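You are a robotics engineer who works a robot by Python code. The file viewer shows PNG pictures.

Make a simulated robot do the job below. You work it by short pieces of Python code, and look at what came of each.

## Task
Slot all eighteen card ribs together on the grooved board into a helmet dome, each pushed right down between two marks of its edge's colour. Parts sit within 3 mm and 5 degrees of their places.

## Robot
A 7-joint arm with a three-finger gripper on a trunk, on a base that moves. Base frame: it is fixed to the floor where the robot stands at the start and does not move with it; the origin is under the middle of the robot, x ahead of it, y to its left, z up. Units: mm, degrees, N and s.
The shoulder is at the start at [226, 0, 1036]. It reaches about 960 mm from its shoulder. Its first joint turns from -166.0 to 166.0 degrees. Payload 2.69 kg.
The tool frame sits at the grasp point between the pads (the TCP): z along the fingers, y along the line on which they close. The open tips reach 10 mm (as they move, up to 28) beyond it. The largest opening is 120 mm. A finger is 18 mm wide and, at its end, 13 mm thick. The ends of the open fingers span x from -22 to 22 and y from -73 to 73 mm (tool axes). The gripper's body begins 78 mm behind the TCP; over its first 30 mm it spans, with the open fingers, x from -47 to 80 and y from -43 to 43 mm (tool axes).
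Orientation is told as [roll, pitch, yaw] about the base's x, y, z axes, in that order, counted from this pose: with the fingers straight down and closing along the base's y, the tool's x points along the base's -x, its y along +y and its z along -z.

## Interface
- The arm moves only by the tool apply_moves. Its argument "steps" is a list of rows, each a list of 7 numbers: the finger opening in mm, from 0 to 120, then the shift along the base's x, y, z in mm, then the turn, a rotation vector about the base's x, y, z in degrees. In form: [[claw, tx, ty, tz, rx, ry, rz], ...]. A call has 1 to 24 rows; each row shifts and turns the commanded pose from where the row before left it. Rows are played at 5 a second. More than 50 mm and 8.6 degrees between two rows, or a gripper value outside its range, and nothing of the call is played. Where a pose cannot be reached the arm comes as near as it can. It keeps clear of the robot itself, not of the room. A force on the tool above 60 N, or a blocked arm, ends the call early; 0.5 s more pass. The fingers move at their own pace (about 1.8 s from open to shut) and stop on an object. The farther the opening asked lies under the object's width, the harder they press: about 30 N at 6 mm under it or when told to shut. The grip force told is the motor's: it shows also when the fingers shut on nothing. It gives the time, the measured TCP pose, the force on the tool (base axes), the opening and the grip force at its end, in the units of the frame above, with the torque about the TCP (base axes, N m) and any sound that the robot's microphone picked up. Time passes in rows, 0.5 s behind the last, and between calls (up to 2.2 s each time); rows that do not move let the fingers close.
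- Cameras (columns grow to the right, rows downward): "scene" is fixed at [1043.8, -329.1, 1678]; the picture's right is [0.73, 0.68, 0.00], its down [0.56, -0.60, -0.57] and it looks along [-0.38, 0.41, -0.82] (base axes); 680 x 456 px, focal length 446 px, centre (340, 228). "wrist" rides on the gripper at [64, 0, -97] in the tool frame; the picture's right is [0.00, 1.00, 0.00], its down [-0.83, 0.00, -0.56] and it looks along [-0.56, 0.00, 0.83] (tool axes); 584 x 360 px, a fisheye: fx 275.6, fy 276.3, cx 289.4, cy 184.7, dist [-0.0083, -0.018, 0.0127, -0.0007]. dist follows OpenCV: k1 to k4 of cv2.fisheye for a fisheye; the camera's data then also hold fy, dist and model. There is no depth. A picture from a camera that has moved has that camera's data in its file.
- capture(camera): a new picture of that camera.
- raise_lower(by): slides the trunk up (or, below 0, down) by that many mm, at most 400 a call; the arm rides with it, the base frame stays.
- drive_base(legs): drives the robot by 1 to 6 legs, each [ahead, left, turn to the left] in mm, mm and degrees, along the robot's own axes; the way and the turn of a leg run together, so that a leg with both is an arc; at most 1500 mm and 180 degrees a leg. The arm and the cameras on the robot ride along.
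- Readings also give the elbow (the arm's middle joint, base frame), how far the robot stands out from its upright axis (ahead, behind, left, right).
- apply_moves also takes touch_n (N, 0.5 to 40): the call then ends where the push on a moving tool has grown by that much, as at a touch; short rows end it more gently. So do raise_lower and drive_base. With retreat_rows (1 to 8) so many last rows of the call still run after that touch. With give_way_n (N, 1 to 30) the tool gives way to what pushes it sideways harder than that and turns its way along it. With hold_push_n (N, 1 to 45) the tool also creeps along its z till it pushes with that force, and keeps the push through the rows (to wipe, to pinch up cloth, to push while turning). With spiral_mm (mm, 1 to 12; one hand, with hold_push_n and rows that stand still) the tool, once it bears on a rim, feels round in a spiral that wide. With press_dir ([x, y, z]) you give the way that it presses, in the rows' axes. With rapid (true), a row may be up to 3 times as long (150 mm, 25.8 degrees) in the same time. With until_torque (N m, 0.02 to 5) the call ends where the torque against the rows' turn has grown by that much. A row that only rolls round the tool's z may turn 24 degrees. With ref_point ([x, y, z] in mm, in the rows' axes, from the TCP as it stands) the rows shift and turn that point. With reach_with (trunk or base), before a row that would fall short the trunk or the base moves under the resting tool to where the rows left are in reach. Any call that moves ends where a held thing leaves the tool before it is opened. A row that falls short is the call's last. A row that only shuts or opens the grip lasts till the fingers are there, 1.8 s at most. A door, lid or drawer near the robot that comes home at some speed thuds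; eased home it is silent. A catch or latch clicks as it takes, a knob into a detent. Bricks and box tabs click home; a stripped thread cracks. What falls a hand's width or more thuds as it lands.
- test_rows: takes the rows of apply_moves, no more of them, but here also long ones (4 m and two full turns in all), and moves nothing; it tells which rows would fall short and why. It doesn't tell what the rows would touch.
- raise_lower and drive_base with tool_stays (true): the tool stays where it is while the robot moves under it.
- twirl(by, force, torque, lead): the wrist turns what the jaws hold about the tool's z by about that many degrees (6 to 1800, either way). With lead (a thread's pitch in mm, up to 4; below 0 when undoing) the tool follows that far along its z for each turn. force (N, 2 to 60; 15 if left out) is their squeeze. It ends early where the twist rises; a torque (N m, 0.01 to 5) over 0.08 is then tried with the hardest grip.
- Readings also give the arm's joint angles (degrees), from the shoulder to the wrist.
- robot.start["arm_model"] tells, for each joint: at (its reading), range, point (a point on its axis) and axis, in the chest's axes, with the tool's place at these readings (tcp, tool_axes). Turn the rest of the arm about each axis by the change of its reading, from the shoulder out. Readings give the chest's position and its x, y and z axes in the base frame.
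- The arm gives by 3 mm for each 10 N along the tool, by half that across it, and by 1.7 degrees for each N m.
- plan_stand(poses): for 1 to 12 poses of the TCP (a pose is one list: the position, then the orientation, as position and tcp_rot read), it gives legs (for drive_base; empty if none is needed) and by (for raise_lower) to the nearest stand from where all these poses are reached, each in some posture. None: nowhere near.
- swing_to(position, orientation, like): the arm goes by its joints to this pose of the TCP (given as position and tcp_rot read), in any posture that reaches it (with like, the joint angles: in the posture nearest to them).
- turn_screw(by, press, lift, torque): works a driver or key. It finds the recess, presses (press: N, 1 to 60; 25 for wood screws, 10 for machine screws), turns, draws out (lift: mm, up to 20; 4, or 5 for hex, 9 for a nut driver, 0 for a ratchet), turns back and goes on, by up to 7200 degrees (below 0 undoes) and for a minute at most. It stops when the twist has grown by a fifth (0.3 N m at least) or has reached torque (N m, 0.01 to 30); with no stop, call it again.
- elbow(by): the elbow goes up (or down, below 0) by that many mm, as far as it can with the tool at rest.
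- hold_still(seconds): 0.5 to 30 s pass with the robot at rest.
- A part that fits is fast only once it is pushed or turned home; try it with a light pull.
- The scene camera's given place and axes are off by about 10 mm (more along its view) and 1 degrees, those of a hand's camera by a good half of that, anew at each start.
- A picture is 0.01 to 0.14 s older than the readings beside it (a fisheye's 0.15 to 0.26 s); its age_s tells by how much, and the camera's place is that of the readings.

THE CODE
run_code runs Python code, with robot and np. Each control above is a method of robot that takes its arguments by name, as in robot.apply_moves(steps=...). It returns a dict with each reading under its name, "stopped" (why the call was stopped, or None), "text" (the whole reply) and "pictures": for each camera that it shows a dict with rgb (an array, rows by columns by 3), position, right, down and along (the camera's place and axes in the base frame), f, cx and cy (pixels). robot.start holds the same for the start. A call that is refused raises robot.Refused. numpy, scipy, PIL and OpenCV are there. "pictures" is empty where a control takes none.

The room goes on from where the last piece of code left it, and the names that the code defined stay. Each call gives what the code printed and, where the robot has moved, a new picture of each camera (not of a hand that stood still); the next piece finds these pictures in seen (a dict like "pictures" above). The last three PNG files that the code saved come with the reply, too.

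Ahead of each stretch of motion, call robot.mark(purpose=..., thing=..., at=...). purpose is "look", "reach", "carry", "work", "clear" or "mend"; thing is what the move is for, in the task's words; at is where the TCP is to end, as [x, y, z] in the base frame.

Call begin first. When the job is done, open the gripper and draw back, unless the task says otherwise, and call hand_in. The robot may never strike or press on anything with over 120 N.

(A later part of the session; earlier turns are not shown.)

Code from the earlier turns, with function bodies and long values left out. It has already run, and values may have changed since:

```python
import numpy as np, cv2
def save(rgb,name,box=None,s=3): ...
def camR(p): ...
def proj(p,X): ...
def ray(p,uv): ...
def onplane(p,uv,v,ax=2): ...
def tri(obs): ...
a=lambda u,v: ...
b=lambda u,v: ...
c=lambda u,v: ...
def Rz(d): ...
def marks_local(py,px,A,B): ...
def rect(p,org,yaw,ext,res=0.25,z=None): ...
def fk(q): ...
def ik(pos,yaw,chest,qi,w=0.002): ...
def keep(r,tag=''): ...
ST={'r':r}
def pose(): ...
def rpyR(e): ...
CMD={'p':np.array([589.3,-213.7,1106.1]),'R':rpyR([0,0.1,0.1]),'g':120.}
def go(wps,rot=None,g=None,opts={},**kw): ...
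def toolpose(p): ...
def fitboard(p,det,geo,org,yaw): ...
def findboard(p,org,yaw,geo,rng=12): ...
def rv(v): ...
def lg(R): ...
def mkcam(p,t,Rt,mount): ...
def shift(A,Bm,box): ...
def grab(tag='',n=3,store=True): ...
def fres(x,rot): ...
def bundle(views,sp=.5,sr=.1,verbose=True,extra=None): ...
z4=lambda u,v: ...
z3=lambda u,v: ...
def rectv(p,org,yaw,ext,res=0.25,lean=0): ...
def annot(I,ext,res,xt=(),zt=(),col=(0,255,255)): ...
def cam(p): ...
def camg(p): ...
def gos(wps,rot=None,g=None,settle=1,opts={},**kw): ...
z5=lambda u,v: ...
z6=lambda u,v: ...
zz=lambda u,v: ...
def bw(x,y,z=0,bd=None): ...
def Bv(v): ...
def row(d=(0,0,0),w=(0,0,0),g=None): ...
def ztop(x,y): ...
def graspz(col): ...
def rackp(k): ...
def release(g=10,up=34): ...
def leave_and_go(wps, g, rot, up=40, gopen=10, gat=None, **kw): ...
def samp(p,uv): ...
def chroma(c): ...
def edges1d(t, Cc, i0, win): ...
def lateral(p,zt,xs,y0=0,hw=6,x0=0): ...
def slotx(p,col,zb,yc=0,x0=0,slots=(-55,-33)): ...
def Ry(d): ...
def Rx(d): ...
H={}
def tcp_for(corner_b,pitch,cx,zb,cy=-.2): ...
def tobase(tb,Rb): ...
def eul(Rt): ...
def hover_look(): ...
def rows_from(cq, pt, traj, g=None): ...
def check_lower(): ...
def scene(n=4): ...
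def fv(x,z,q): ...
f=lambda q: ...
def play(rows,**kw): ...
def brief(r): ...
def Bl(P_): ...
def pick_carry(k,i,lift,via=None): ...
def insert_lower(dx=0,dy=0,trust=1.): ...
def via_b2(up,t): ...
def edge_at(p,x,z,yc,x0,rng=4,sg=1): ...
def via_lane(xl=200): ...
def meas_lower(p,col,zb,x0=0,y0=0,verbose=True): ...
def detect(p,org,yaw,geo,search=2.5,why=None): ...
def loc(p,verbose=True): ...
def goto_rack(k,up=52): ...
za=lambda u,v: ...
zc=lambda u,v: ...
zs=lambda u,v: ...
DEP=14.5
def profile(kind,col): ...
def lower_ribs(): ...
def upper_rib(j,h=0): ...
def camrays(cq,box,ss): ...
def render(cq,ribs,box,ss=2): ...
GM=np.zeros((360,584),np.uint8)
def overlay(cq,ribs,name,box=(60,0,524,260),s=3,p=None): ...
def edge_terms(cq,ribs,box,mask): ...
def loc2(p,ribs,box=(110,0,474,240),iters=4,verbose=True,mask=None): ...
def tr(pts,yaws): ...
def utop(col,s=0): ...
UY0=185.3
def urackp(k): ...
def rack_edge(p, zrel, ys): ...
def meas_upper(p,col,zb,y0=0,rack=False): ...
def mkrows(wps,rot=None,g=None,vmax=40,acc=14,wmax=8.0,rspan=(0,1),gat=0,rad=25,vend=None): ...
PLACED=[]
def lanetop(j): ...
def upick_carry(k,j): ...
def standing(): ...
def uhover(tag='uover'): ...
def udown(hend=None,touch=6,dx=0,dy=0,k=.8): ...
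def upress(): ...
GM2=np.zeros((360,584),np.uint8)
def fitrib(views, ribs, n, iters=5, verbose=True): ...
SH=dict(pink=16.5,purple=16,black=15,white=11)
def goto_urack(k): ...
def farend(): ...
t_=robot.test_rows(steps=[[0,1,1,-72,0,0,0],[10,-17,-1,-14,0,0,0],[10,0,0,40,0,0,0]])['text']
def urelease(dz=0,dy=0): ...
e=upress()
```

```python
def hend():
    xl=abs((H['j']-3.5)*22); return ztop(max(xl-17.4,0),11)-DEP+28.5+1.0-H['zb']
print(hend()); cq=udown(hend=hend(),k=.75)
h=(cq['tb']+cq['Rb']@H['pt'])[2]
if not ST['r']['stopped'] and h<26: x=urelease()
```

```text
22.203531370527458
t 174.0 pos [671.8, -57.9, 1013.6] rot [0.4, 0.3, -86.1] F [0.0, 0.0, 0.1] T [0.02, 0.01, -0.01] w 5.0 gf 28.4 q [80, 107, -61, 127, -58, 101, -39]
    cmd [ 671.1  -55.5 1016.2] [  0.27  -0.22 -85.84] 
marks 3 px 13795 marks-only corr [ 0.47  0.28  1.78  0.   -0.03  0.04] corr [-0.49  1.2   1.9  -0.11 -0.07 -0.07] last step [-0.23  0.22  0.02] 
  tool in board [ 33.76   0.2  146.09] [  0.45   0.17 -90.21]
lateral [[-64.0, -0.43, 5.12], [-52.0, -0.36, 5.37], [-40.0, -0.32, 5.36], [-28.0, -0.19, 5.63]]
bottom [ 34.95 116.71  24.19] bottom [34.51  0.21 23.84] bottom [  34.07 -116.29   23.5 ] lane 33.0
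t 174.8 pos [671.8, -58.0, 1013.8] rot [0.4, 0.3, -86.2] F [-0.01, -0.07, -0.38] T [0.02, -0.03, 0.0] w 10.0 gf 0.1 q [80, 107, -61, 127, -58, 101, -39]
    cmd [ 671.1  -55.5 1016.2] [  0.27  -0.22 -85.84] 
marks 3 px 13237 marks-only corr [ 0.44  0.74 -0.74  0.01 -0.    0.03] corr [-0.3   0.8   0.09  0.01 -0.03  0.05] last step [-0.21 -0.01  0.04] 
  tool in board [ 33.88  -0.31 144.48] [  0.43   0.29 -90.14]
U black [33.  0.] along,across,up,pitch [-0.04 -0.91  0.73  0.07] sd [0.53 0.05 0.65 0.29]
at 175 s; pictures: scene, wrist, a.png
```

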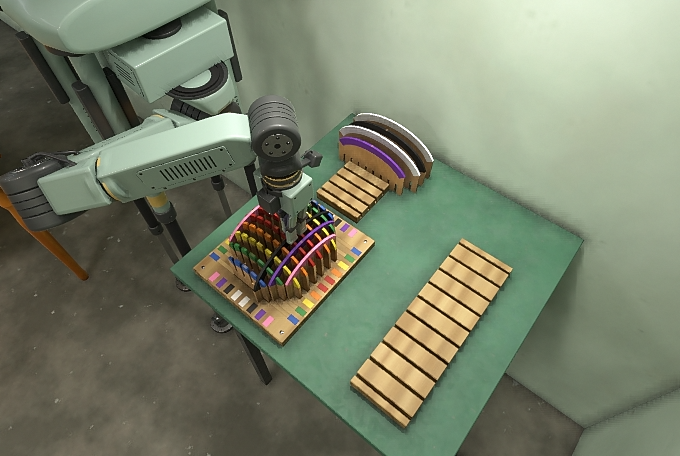

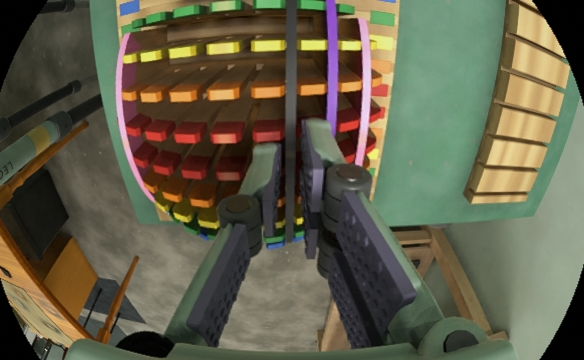

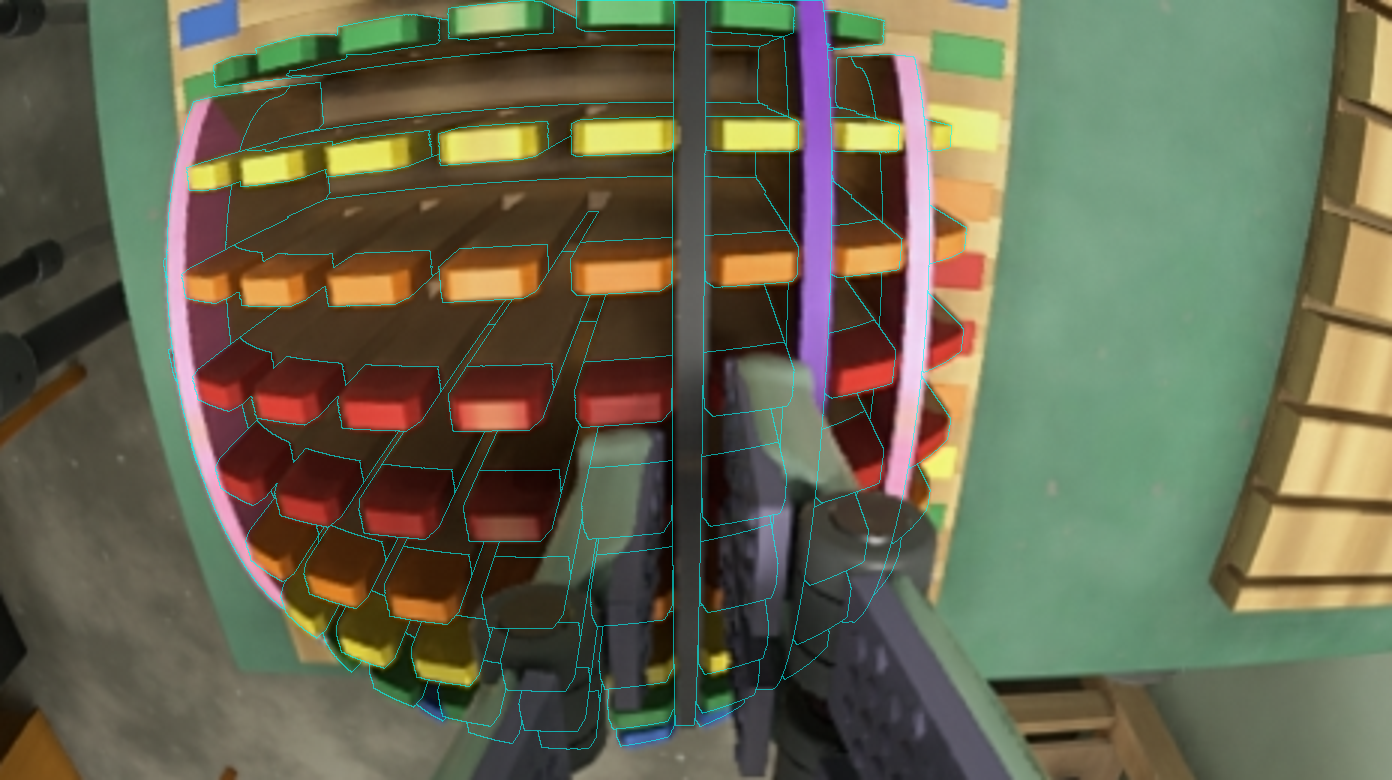

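```python
e=upress()
if abs(e)<3.5:
    PLACED.append(H['j']); UY0+=.6; goto_urack(4); print(ST['r']['elbow'])
    if abs(H['pre'][1])<2.5: cq=upick_carry(4,1); farend(); print(ST['r']['elbow'])
```

```text
t 176.5 pos [686.0, -56.1, 1010.8] rot [0.3, 0.4, -86.1] F [0.4, -0.6, -0.3] T [0.04, 0.0, 0.0] w 10.0 gf 0.1 q [78, 108, -63, 126, -59, 100, -40]
    cmd [ 685.2  -54.5 1010.9] [  0.27  -0.22 -85.84] stopped in row 5: the force on the tool changed by as much as was asked; the commanded pose now lies on the row's line, as far along as the tool got
marks 4 px 12253 marks-only corr [-0.99  0.82 -1.38 -0.01 -0.05 -0.05] corr [-0.55  1.06 -0.38 -0.06  0.09 -0.02] last step [0.02 0.01 0.04] 
  tool in board [ 47.22  -0.3  141.48] [  0.21   0.26 -90.21]
tool height 141.48 expected when home 140.52
t 181.0 pos [616.1, 236.7, 972.0] rot [-0.1, 0.4, 3.8] F [-0.3, -1.3, -0.4] T [0.01, 0.0, 0.0] w 14.9 gf 0.1 q [26, 108, -70, 126, -63, 95, -80]
    cmd [617.6 238.3 971.3] [-0.   -0.3   4.15] 
lateral [[-64.0, 0.43, 5.91], [-52.0, 0.45, 6.03], [-40.0, 0.47, 5.89], [-28.0, 0.59, 5.32]]
rack edge [[-16.0, 58.15, 22.52], [-12.0, 58.2, 18.86], [-8.0, 58.3, 15.62], [8.0, 59.15, 4.9], [12.0, 58.95, 6.18]]
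(np.float64(-1.600000000000236), np.float64(0.4619265369324097))
[673.0, -118.6, 1160.3]
t 182.2 pos [616.0, 236.7, 971.9] rot [-0.2, 0.3, 4.0] F [-0.06, 0.42, 0.02] T [0.04, -0.03, -0.02] w 5.2 gf 28.4 q [26, 108, -70, 126, -63, 95, -80]
    cmd [617.6 238.3 971.3] [-0.   -0.3   4.15] 
lateral [[-64.0, 0.12, 5.92], [-52.0, 0.1, 5.9], [-40.0, 0.1, 5.75], [-28.0, 0.25, 5.43]]
rack edge [[-16.0, 58.15, 21.34], [-12.0, 58.15, 17.25], [-8.0, 58.15, 14.47], [8.0, 59.0, 4.74], [12.0, 58.4, 5.24]]
in hand -1.650000000000233 0.11159177685614696 tool attitude at grasp [-0.15  0.29 -0.05]
19
t 186.3 pos [583.8, -63.3, 1100.8] rot [-0.2, 0.7, -85.8] F [0.22, 0.35, -0.64] T [0.02, 0.02, 0.01] w 5.2 gf 29.1 q [90, 111, -42, 128, -41, 109, -38]
    cmd [ 583.3  -61.7 1100.2] [  0.     0.   -85.94] 
marks 9 px 9885 marks-only corr [-0.32  0.16 -0.41 -0.06  0.09  0.03] corr [-0.73  0.05 -0.1  -0.03 -0.01  0.04] last step [-0.  0.  0.] 
  tool in board [-55.02  -0.14 231.82] [ -0.18   0.65 -89.85]
lateral [[-64.0, -0.42, 5.71], [-52.0, -0.34, 5.97], [-40.0, -0.29, 6.17], [-28.0, -0.26, 5.99]]
bottom [-55.85  94.05 114.23] bottom [-55.6   -0.45 113.16] bottom [-55.35 -94.94 112.09] lane -55.0
[382.8, -326.4, 1191.3]
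at 186 s; pictures: scene, wrist, b.png, a.png, c.png
```

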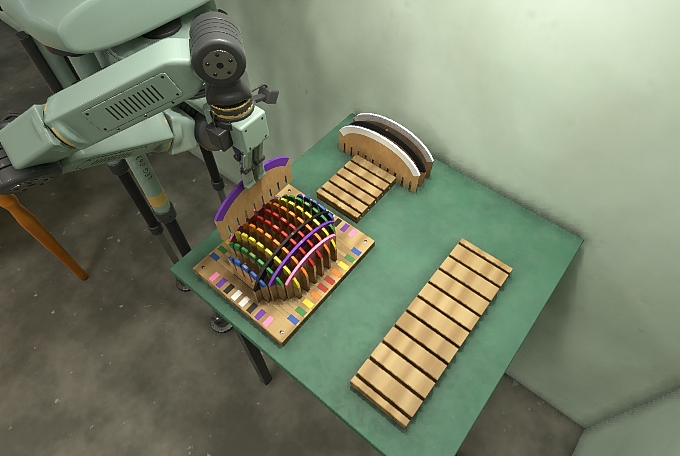

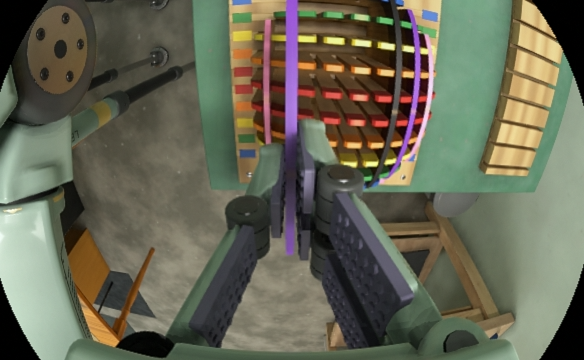

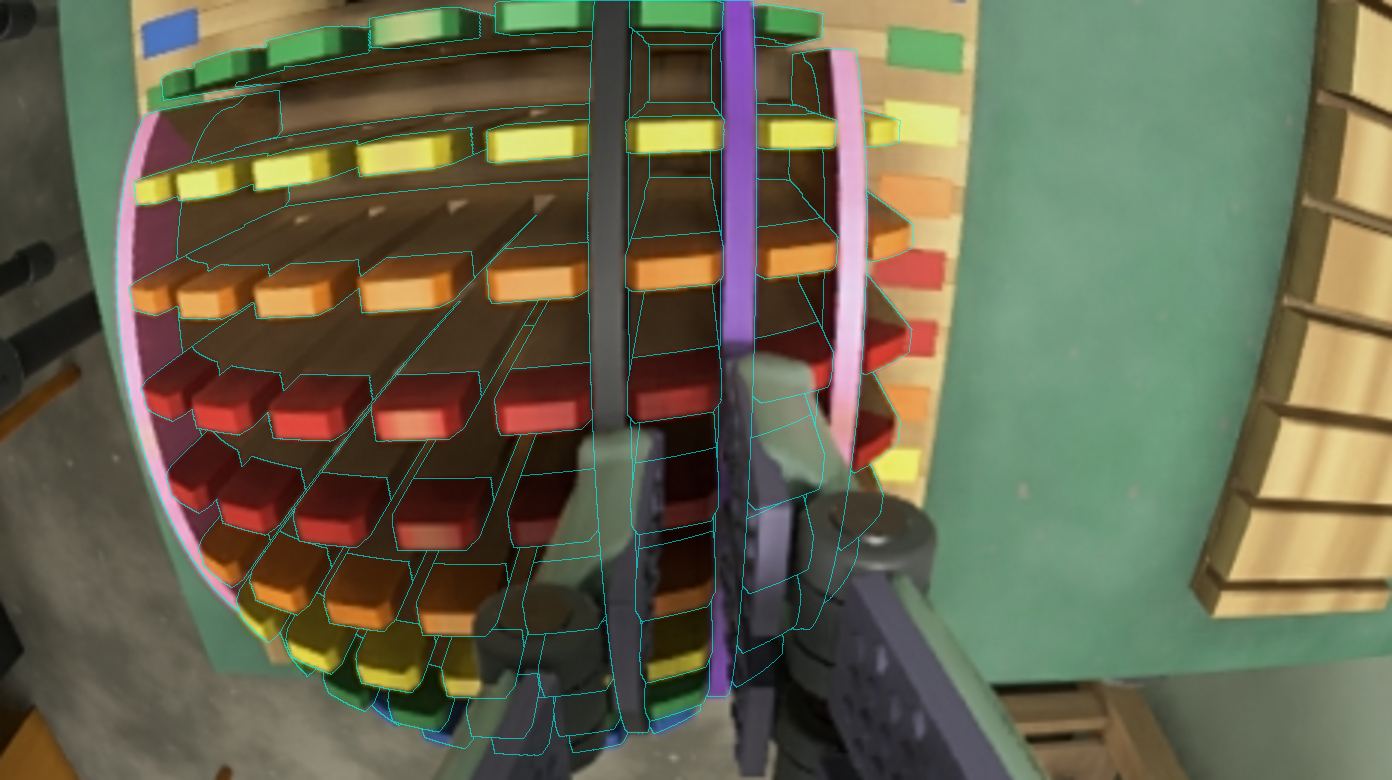

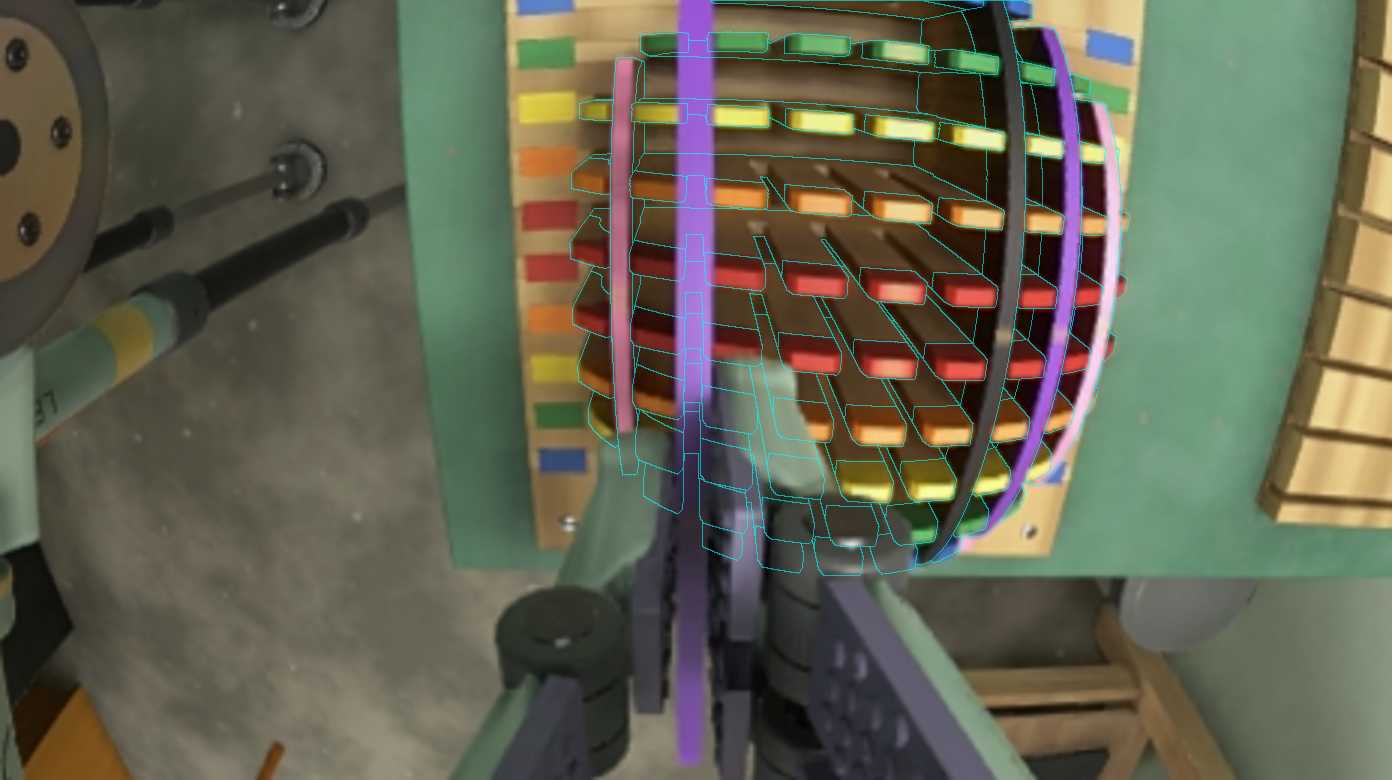

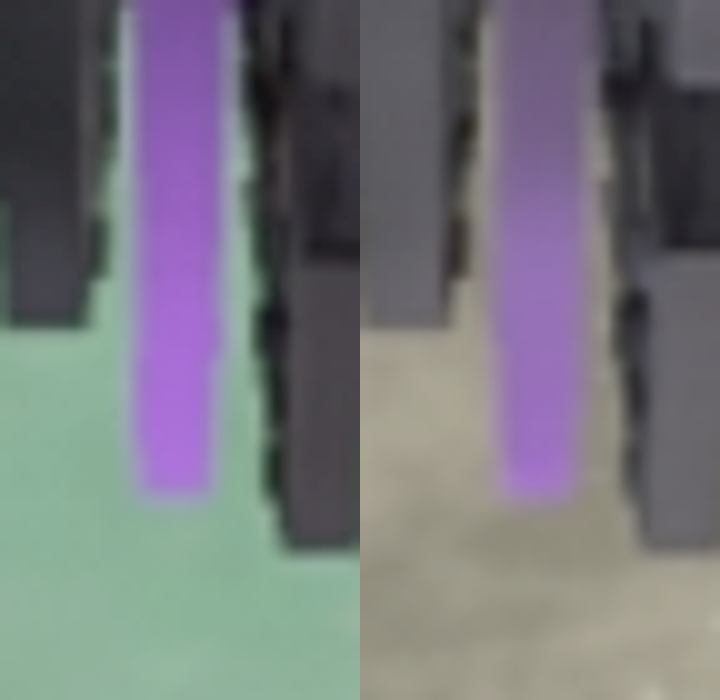

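```python
print(hend()); cq=udown(hend=hend(),k=.55)
h=(cq['tb']+cq['Rb']@H['pt'])[2]
if not ST['r']['stopped'] and h<26: x=urelease()
```

```text
21.234865949933493
t 190.4 pos [583.8, -62.7, 1009.4] rot [0.1, 0.4, -86.3] F [0.6, -0.8, -0.2] T [-0.01, 0.03, 0.01] w 5.2 gf 28.4 q [91, 103, -51, 140, -50, 102, -35]
    cmd [ 583.4  -61.1 1008.2] [  0.1   -0.2  -86.02] 
marks 5 px 12711 marks-only corr [-0.17  1.59  1.15  0.04  0.02  0.63] corr [-0.95  1.11  1.66  0.02 -0.12  0.08] last step [-0.12 -0.07  0.15] 
  tool in board [-54.96   1.03 141.98] [  0.27   0.32 -90.24]
lateral [[-64.0, -0.54, 5.85], [-52.0, -0.49, 6.17], [-40.0, -0.37, 6.47], [-28.0, -0.24, 6.57]]
bottom [-54.21  94.53  23.84] bottom [-54.61   0.03  23.32] bottom [-55.   -94.46  22.8 ] lane -55.0
t 191.1 pos [583.8, -62.6, 1009.4] rot [0.1, 0.4, -86.3] F [0.05, -0.02, -0.27] T [-0.04, 0.0, -0.01] w 9.9 gf 0.0 q [91, 103, -51, 140, -50, 102, -35]
    cmd [ 583.4  -61.1 1008.2] [  0.1   -0.2  -86.02] 
marks 6 px 12359 marks-only corr [-0.43  1.17 -0.47  0.01  0.01  0.02] corr [-0.93  1.16 -0.82 -0.02 -0.09  0.  ] last step [-0.05  0.   -0.01] 
  tool in board [-54.97   1.14 139.49] [  0.25   0.29 -90.32]
U purple [-55.   0.] along,across,up,pitch [-0.02 -0.4   0.42 -0.12] sd [0.54 0.04 0.84 0.29]
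at 191 s; pictures: scene, wrist, a.png
```

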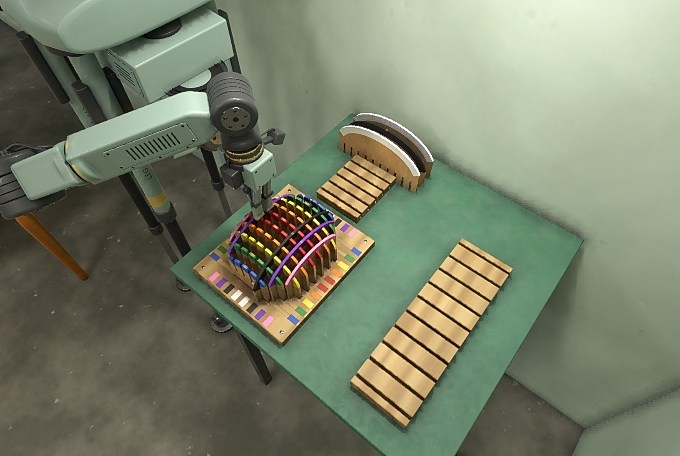

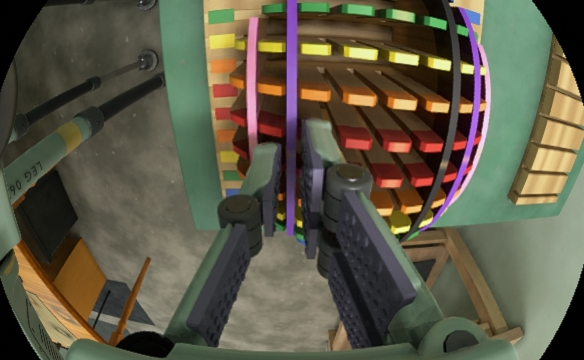

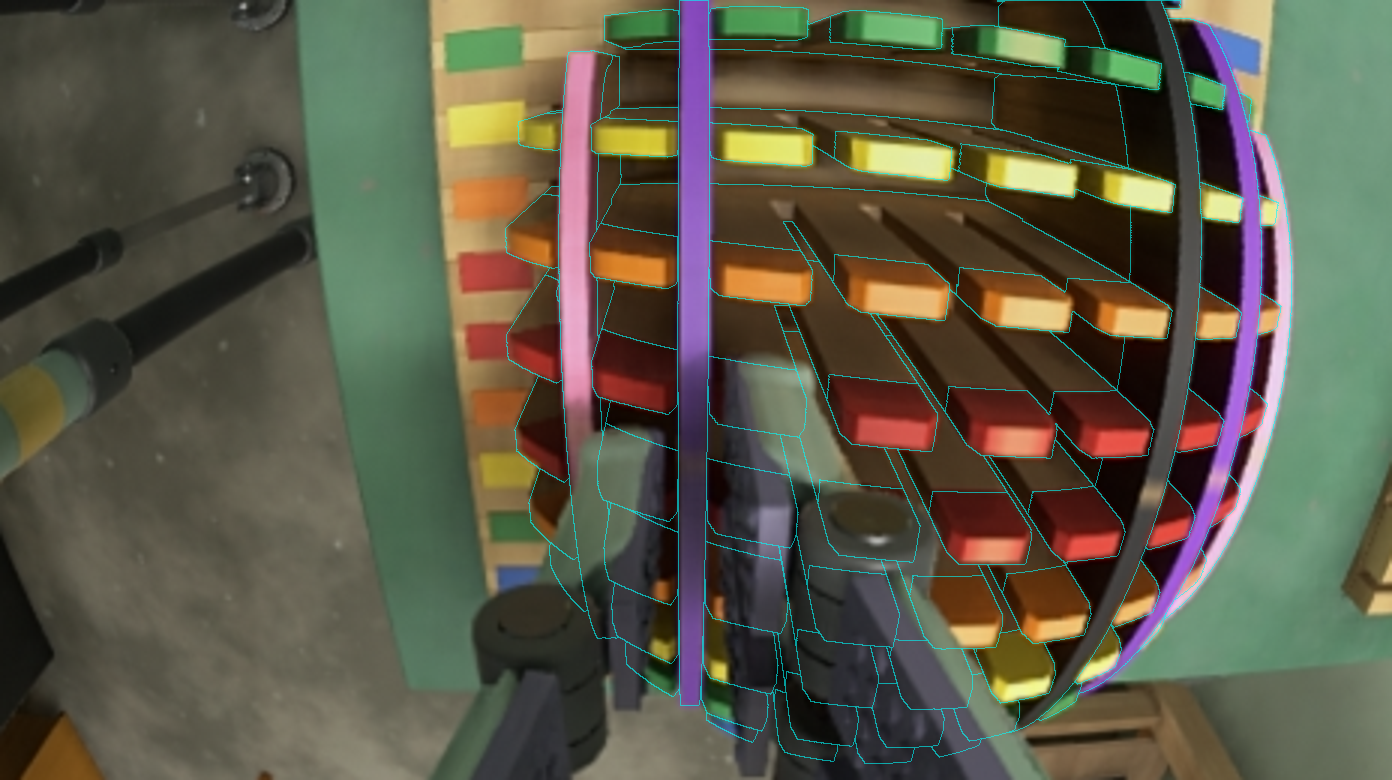

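```python
e=upress()
if abs(e)<3.5:
    PLACED.append(H['j']); goto_urack(5); print(ST['r']['elbow'])
    if abs(H['pre'][1])<2.5: cq=upick_carry(5,4); farend(); print(ST['r']['elbow'])
```

```text
t 192.9 pos [567.8, -63.4, 1003.7] rot [0.1, 0.4, -86.3] F [0.5, -0.3, 0.4] T [0.0, 0.03, 0.0] w 9.9 gf 0.0 q [96, 105, -50, 143, -48, 99, -37]
    cmd [ 567.4  -62.2 1003.8] [  0.1   -0.2  -86.02] stopped in row 5: the force on the tool changed by as much as was asked; the commanded pose now lies on the row's line, as far along as the tool got
marks 6 px 10352 marks-only corr [-0.06  0.62 -0.62  0.03 -0.    0.22] corr [-0.53  0.53 -0.28  0.01 -0.12  0.04] last step [-0.02 -0.    0.01] 
  tool in board [-70.65   1.4  133.31] [  0.26   0.34 -90.31]
tool height 133.31 expected when home 132.51
t 196.5 pos [614.3, 265.8, 983.5] rot [0.0, 0.2, 3.8] F [-1.1, -0.8, 0.1] T [0.0, -0.02, -0.02] w 14.6 gf 0.0 q [21, 110, -70, 122, -63, 95, -78]
    cmd [615.6 266.3 982. ] [ 0.   -0.3   4.15] 
lateral [[-64.0, -0.74, 5.92], [-52.0, -0.63, 5.83], [-40.0, -0.6, 5.76], [-28.0, -0.66, 5.43]]
rack edge [[-16.0, 59.05, 22.94], [-12.0, 59.05, 20.12], [-8.0, 59.1, 17.75], [8.0, 59.5, 4.99], [12.0, 59.5, 5.11]]
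(np.float64(-0.7500000000002842), np.float64(-0.6488878986996863))
[679.9, -88.3, 1170.5]
t 197.7 pos [614.5, 265.5, 983.5] rot [0.0, 0.2, 3.8] F [0.06, 0.21, -0.16] T [-0.01, 0.0, 0.0] w 5.1 gf 28.7 q [21, 110, -70, 122, -63, 95, -78]
    cmd [615.6 266.3 982. ] [ 0.   -0.3   4.15] 
lateral [[-64.0, -0.2, 6.01], [-52.0, -0.1, 5.79], [-40.0, 0.02, 5.84], [-28.0, 0.01, 5.53]]
rack edge [[-16.0, 58.85, 20.72], [-12.0, 58.85, 17.8], [-8.0, 58.95, 15.51], [8.0, 59.1, 4.91], [12.0, 59.45, 5.46]]
in hand -0.9500000000002728 -0.045528886873447805 tool attitude at grasp [-0.01  0.12 -0.22]
19
t 201.7 pos [648.2, -58.4, 1122.7] rot [0.0, 0.4, -86.2] F [0.1, -0.39, -0.13] T [0.06, 0.02, 0.0] w 5.1 gf 28.7 q [78, 112, -48, 117, -48, 113, -38]
    cmd [ 649.2  -57.7 1122.3] [  0.     0.   -85.94] 
marks 9 px 9681 marks-only corr [-0.67 -0.31 -0.31 -0.07  0.04 -0.03] corr [-0.87 -0.28  0.05 -0.05  0.01 -0.02] last step [-0.  0.  0.] 
  tool in board [  9.7   -0.1  253.06] [ -0.03   0.26 -90.29]
lateral [[-64.0, -0.3, 5.86], [-52.0, -0.38, 5.6], [-40.0, -0.22, 5.78], [-28.0, -0.13, 5.87]]
bottom [ 10.02 116.05 123.4 ] bottom [  9.43  -0.45 122.86] bottom [   8.83 -116.95  122.32] lane 11.0
[445.8, -313.3, 1196.6]
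at 202 s; pictures: scene, wrist, b.png, a.png, c.png
```

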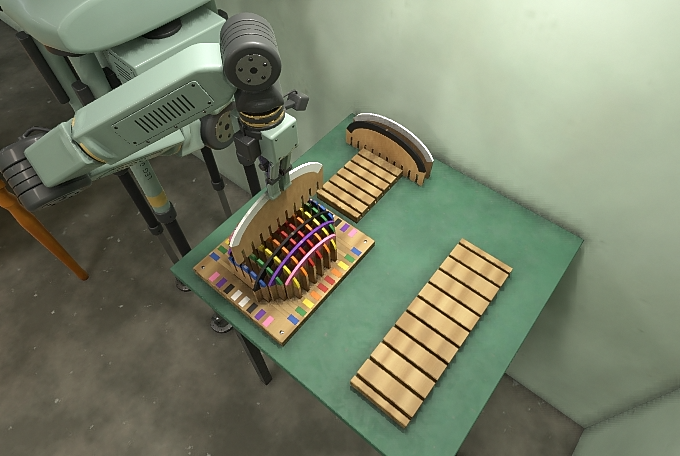

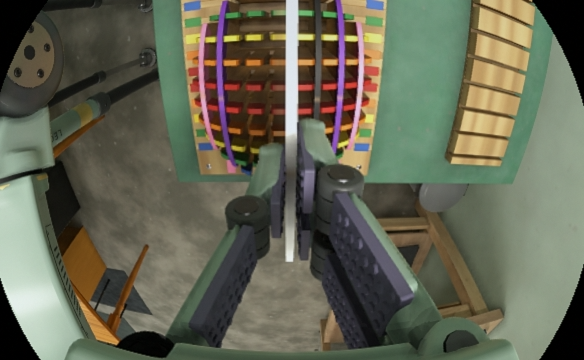

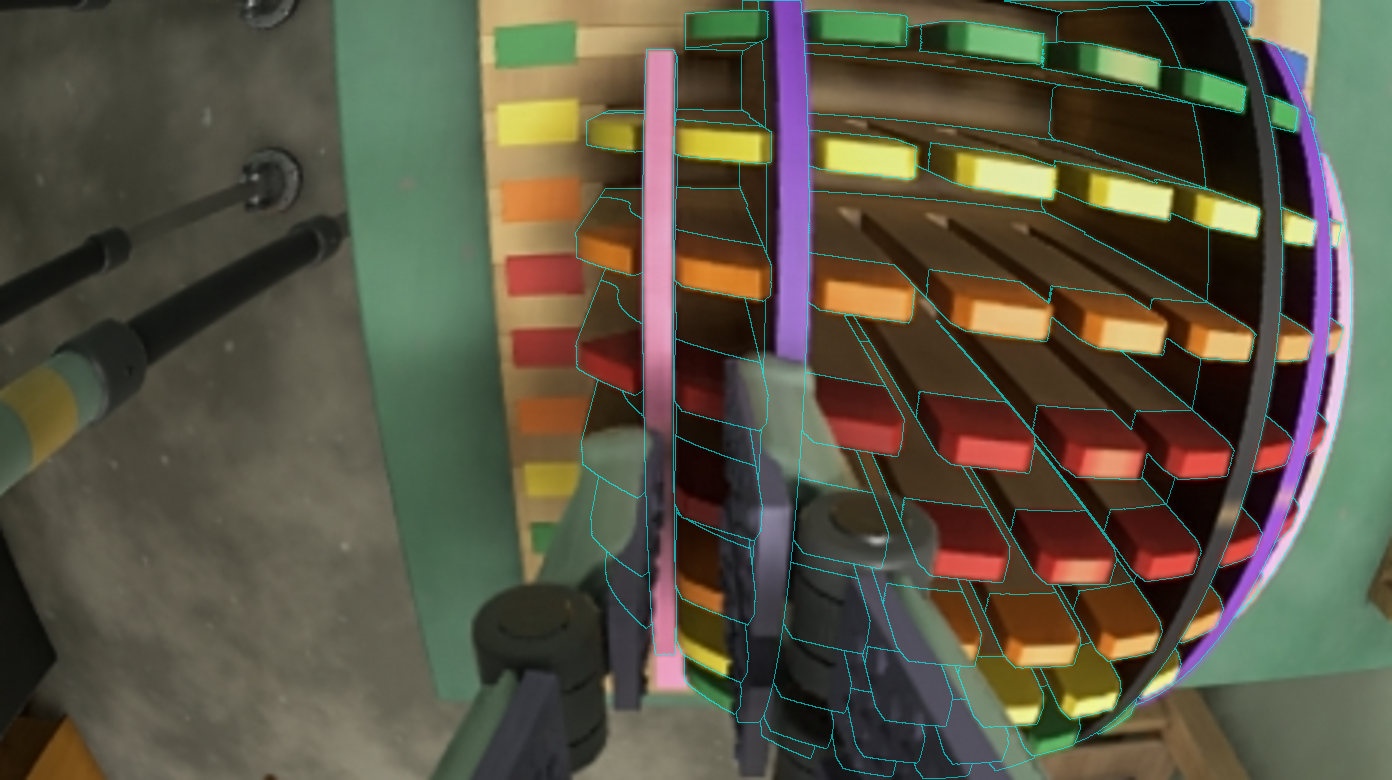

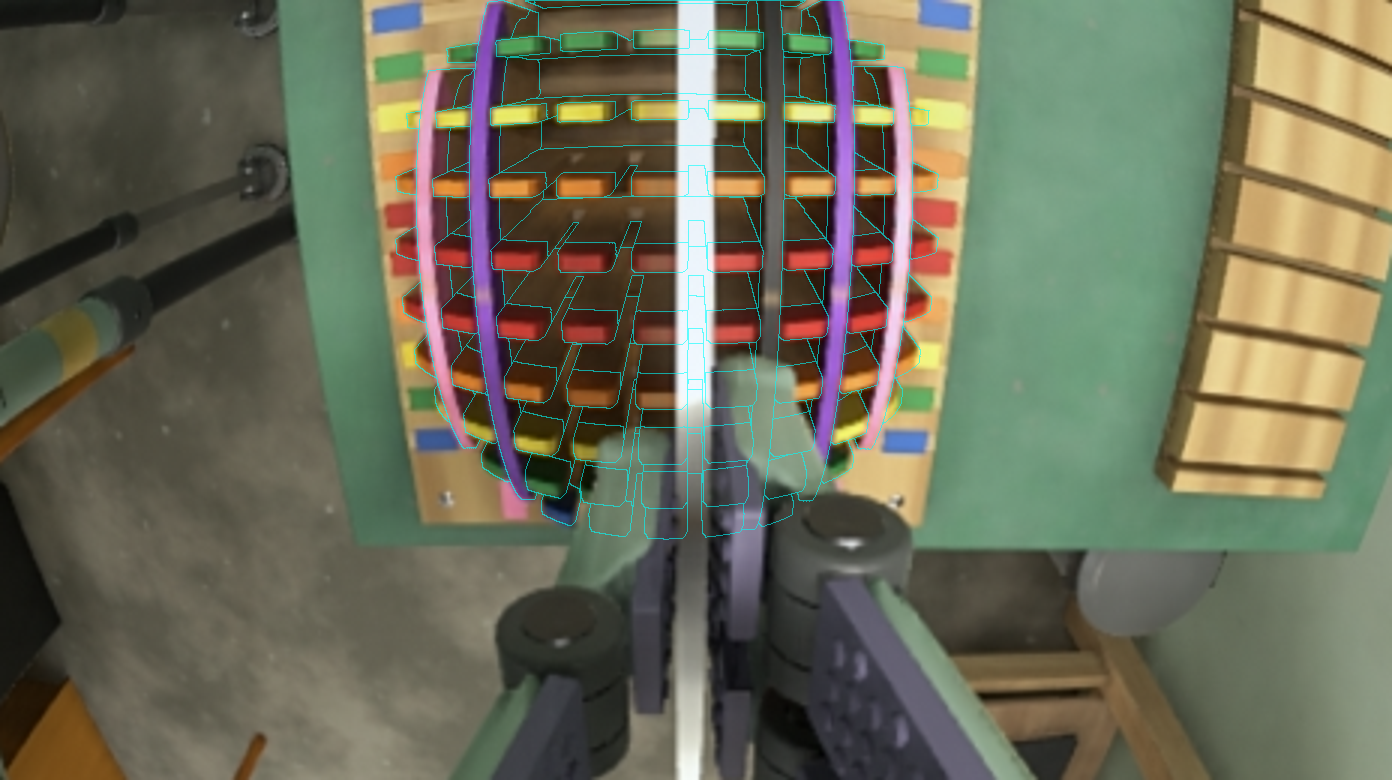

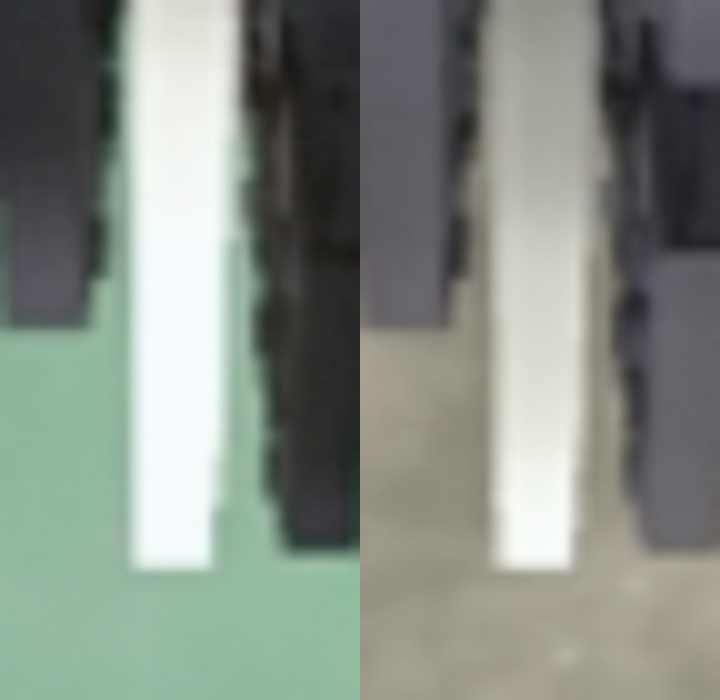

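```python
print(hend()); cq=udown(hend=hend(),k=.7)
h=(cq['tb']+cq['Rb']@H['pt'])[2]
if not ST['r']['stopped'] and h<26: x=urelease()
```

```text
15.17279119436381
t 206.5 pos [649.9, -58.9, 1015.2] rot [0.0, 0.4, -86.2] F [0.0, 0.2, 0.1] T [-0.03, 0.02, 0.0] w 5.1 gf 28.6 q [83, 107, -58, 130, -56, 101, -38]
    cmd [ 650.2  -57.1 1014.6] [  0.02  -0.1  -85.73] 
marks 1 px 13675 marks-only corr [-0.59  0.3  -0.2   0.01  0.02  0.02] corr [-0.74  0.63  2.02 -0.06  0.07  0.05] last step [-0.06  0.02  0.15] 
  tool in board [ 11.49   0.37 147.67] [ -0.07   0.31 -90.25]
lateral [[-64.0, -0.36, 5.95], [-52.0, -0.39, 5.89], [-40.0, -0.28, 6.12], [-28.0, -0.19, 6.33]]
bottom [ 11.65 116.62  18.1 ] bottom [11.14  0.12 17.47] bottom [  10.64 -116.37   16.84] lane 11.0
t 207.3 pos [649.9, -58.7, 1015.3] rot [0.0, 0.4, -85.7] F [-0.06, -0.06, -0.21] T [0.01, -0.03, 0.0] w 9.8 gf 0.0 q [83, 107, -58, 130, -56, 101, -38]
    cmd [ 650.2  -57.1 1014.6] [  0.02  -0.1  -85.73] 
marks 1 px 13456 marks-only corr [-0.56 -0.21 -0.23 -0.01  0.02  0.  ] corr [-0.12  0.2  -0.38 -0.05  0.04 -0.01] last step [0.01 0.01 0.  ] 
  tool in board [ 11.68   0.57 145.73] [ -0.09   0.26 -89.75]
U white [11.  0.] along,across,up,pitch [ 0.36 -0.28  3.15  0.25] sd [0.53 0.03 0.66 0.22]
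at 207 s; pictures: scene, wrist, a.png
```

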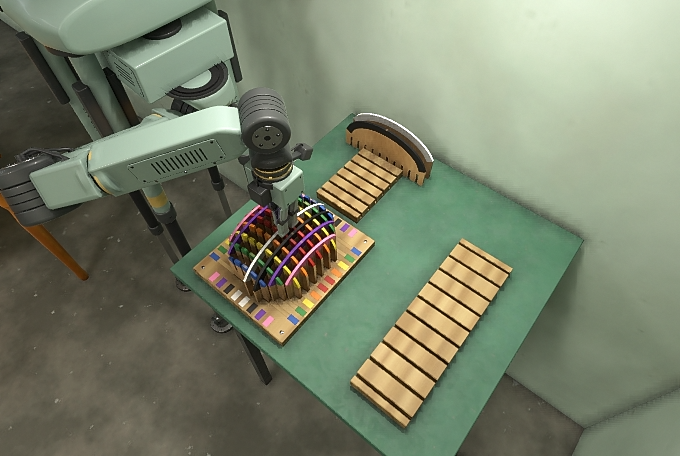

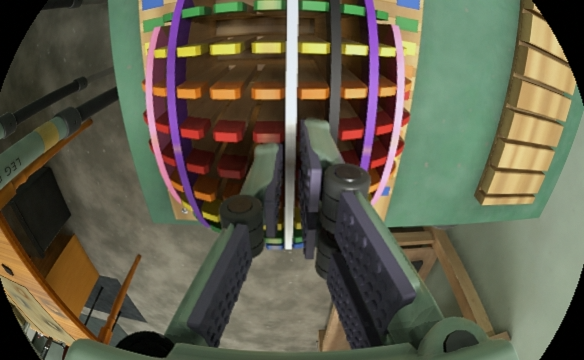

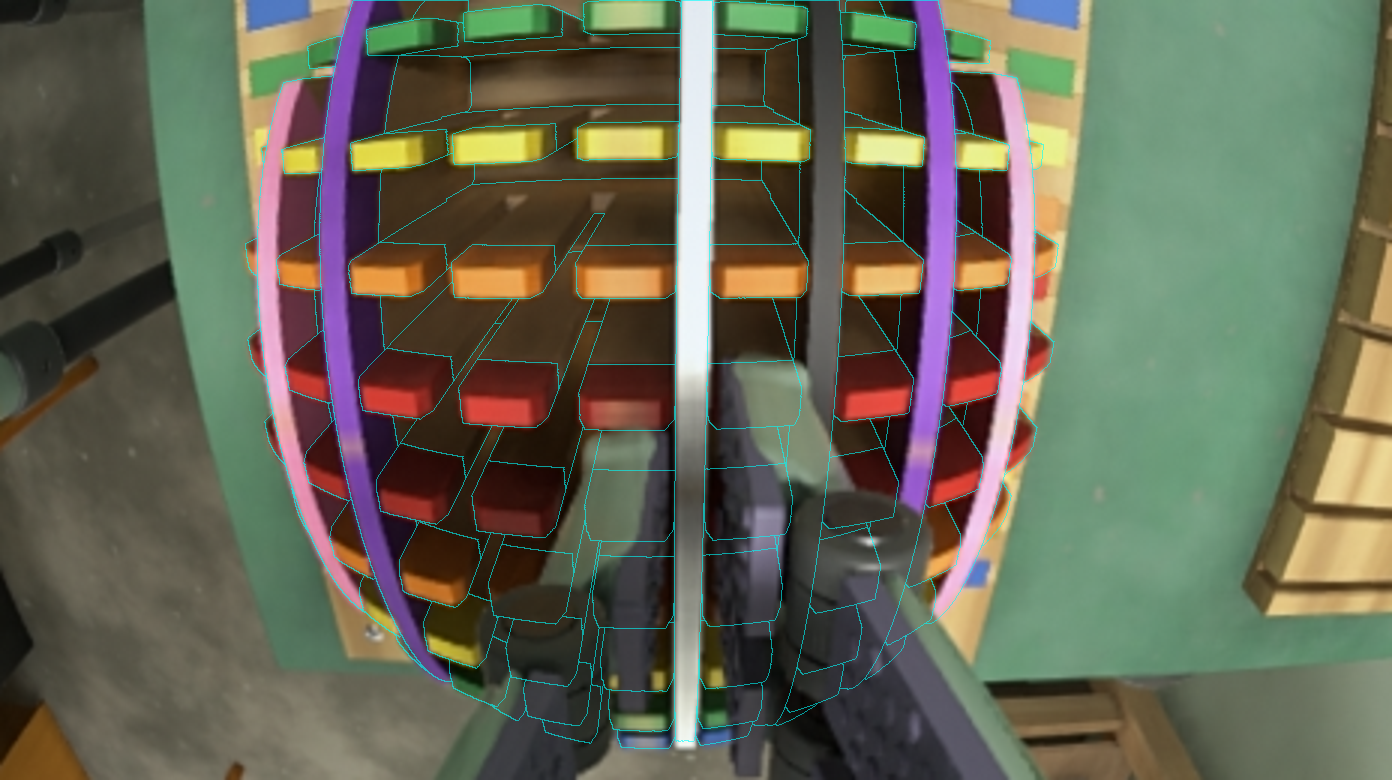

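```python
def upress():
    col=H['col']; j=H['j']; cq=H['cq']; sg=np.sign(j-3.5); xl=(j-3.5)*22
    zt=utop(col)+28.5; dz=zt-cq['tb'][2]; dx=xl+sg*SH[col]-cq['tb'][0]
    robot.mark(purpose="work",thing=col+" rib",at=list(bw(xl+sg*SH[col],0,zt)))
    d1=dz+5.5
    rows=([row(Bv([dx*.1,0,d1])),row(Bv([dx*.9,0,0]))] if d1>0 else [row(Bv([dx*.6,0,d1*.3])),row(Bv([dx*.4,0,d1*.7]))])+[row((0,0,-5.5)),row((0,0,-3)),row((0,0,-3))]
    r=play(rows,touch_n=6)
    p=grab('upress'); cq=loc2(p,standing(),mask=np.maximum(GM,GM2)); H['cq']=cq
    print('tool height',cq['tb'][2].round(2),'expected when home',round(zt,2)); overlay(cq,standing()+[upper_rib(j)],'b.png')
    return cq['tb'][2]-zt
e=upress()
ribs=standing()+[upper_rib(4)]; fitrib([(H['cq'],(230,0,340,260),GM2)],ribs,len(ribs)-1)
```

```text
t 209.1 pos [659.7, -57.3, 1014.2] rot [-0.1, 0.4, -85.7] F [0.5, 0.2, 0.0] T [0.01, 0.0, 0.02] w 9.8 gf 0.0 q [82, 108, -60, 129, -57, 100, -39]
    cmd [ 660.5  -56.4 1014.3] [  0.02  -0.1  -85.73] stopped in row 5: the force on the tool changed by as much as was asked; the commanded pose now lies on the row's line, as far along as the tool got
marks 2 px 13436 marks-only corr [-0.94 -0.02  0.08  0.01  0.02 -0.02] corr [-0.19  0.47  0.22 -0.06  0.11 -0.01] last step [0.08 0.04 0.05] 
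  tool in board [ 21.91   1.09 145.01] [ -0.17   0.27 -89.73]
tool height 145.01 expected when home 144.25
U white [11.  0.] along,across,up,pitch [-0.08  0.32 -1.38 -0.39] sd [0.57 0.11 1.51 0.43]
at 209 s; pictures: scene, wrist, b.png
```

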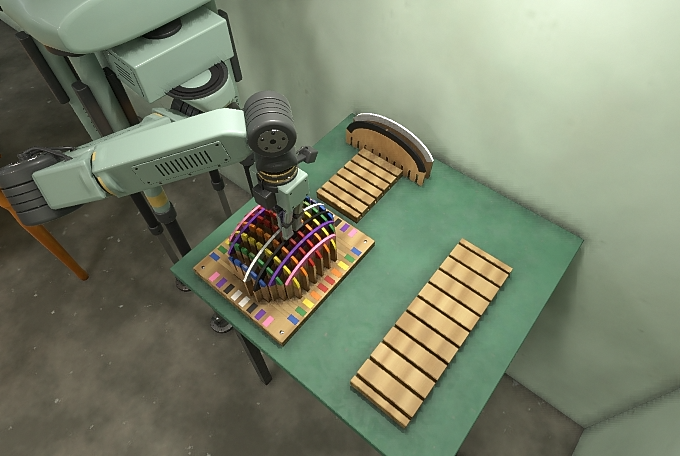

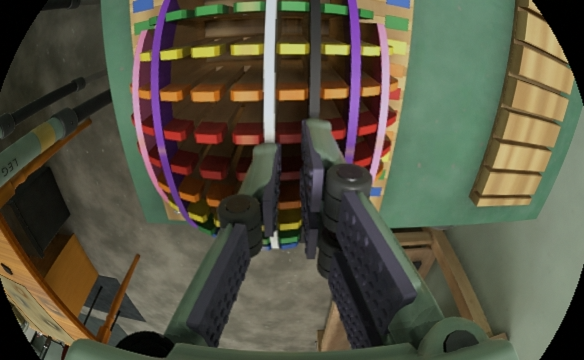

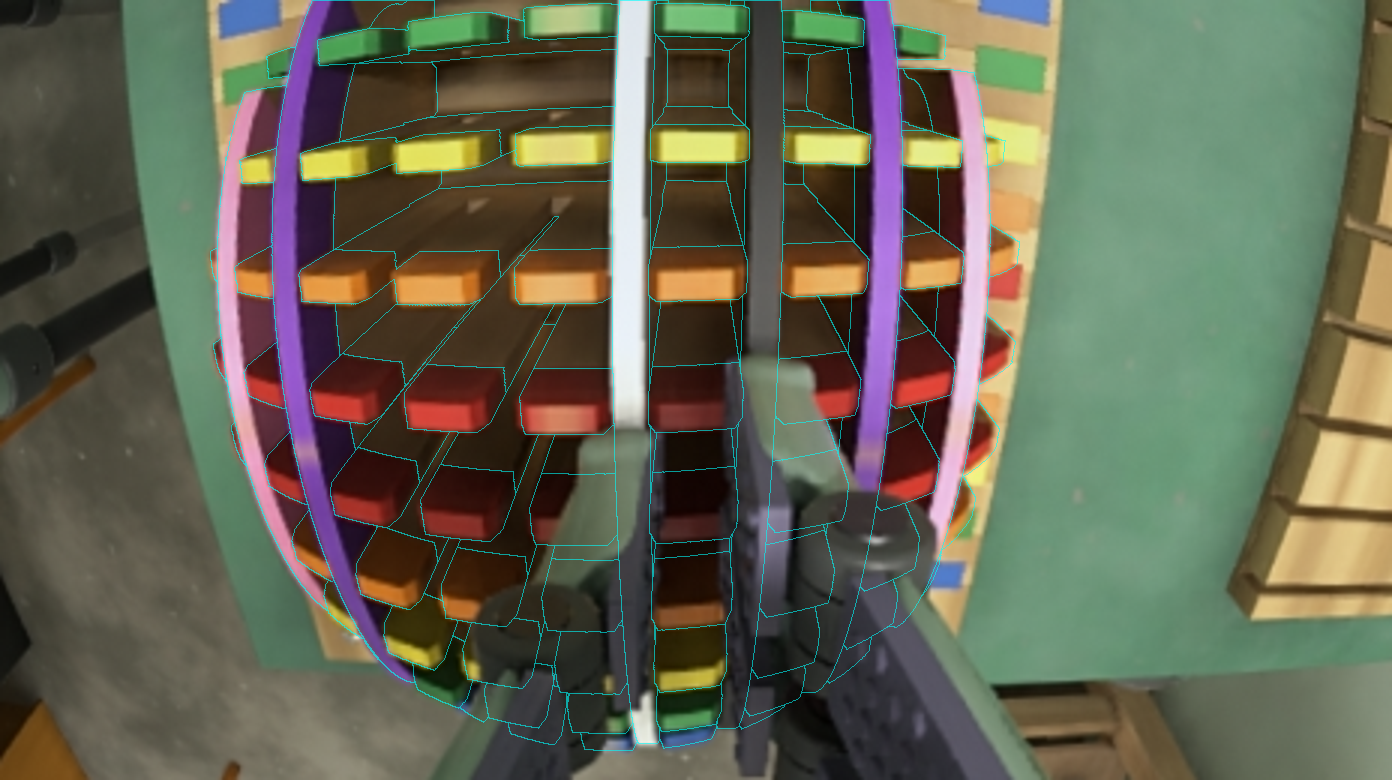

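```python
PLACED.append(4); goto_urack(6); print(ST['r']['elbow'])
if abs(H['pre'][1])<2.5: cq=upick_carry(6,2); farend(); print(ST['r']['elbow'])
```

```text
t 212.6 pos [613.6, 293.2, 980.8] rot [0.1, 0.4, 4.0] F [0.5, -0.6, -0.1] T [0.01, -0.02, 0.01] w 14.8 gf 0.0 q [16, 109, -72, 118, -65, 96, -77]
    cmd [613.6 294.2 978.3] [-0.   -0.3   4.15] 
lateral [[-64.0, 0.24, 5.2], [-52.0, 0.4, 5.07], [-40.0, 0.37, 5.09], [-28.0, 0.49, 4.89]]
rack edge [[-16.0, 59.1, 23.49], [-12.0, 59.1, 21.16], [-8.0, 59.15, 18.74], [8.0, 59.85, 5.26], [12.0, 59.6, 5.38]]
(np.float64(-0.7000000000002871), np.float64(0.38660965746697573))
[692.2, -60.0, 1162.4]
t 213.8 pos [613.8, 293.3, 980.5] rot [0.2, 0.4, 4.0] F [-0.06, -0.14, 0.18] T [0.01, 0.02, 0.03] w 5.0 gf 28.6 q [16, 109, -72, 118, -65, 96, -77]
    cmd [613.6 294.2 978.3] [-0.   -0.3   4.15] 
lateral [[-64.0, -0.03, 4.96], [-52.0, 0.05, 4.8], [-40.0, 0.18, 4.99], [-28.0, 0.24, 4.69]]
rack edge [[-16.0, 59.1, 23.23], [-12.0, 59.1, 20.67], [-8.0, 59.1, 17.95], [8.0, 59.4, 5.9], [12.0, 59.6, 5.93]]
in hand -0.7000000000002871 0.11366393771069183 tool attitude at grasp [ 0.15  0.34 -0.11]
20
t 217.9 pos [605.5, -64.1, 1118.0] rot [0.2, 0.7, -86.4] F [-0.12, 0.17, 0.1] T [0.0, -0.03, 0.04] w 5.0 gf 28.3 q [84, 111, -42, 123, -43, 112, -36]
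    cmd [ 605.4  -61.1 1116.3] [  0.     0.   -85.94] 
marks 10 px 10563 marks-only corr [-0.39  1.12 -0.99 -0.05  0.15  0.43] corr [-0.8   1.01 -0.33 -0.04  0.04  0.27] last step [-0.01  0.    0.02] 
  tool in board [-33.01  -0.26 248.39] [  0.16   0.61 -90.14]
lateral [[-64.0, -0.43, 5.05], [-52.0, -0.41, 5.34], [-40.0, -0.4, 5.37], [-28.0, -0.31, 5.35]]
bottom [-32.57 116.89 122.27] bottom [-32.86   0.4  121.04] bottom [ -33.14 -116.1   119.8 ] lane -33.0
[412.9, -328.9, 1190.0]
at 218 s; pictures: scene, wrist, a.png, c.png
```

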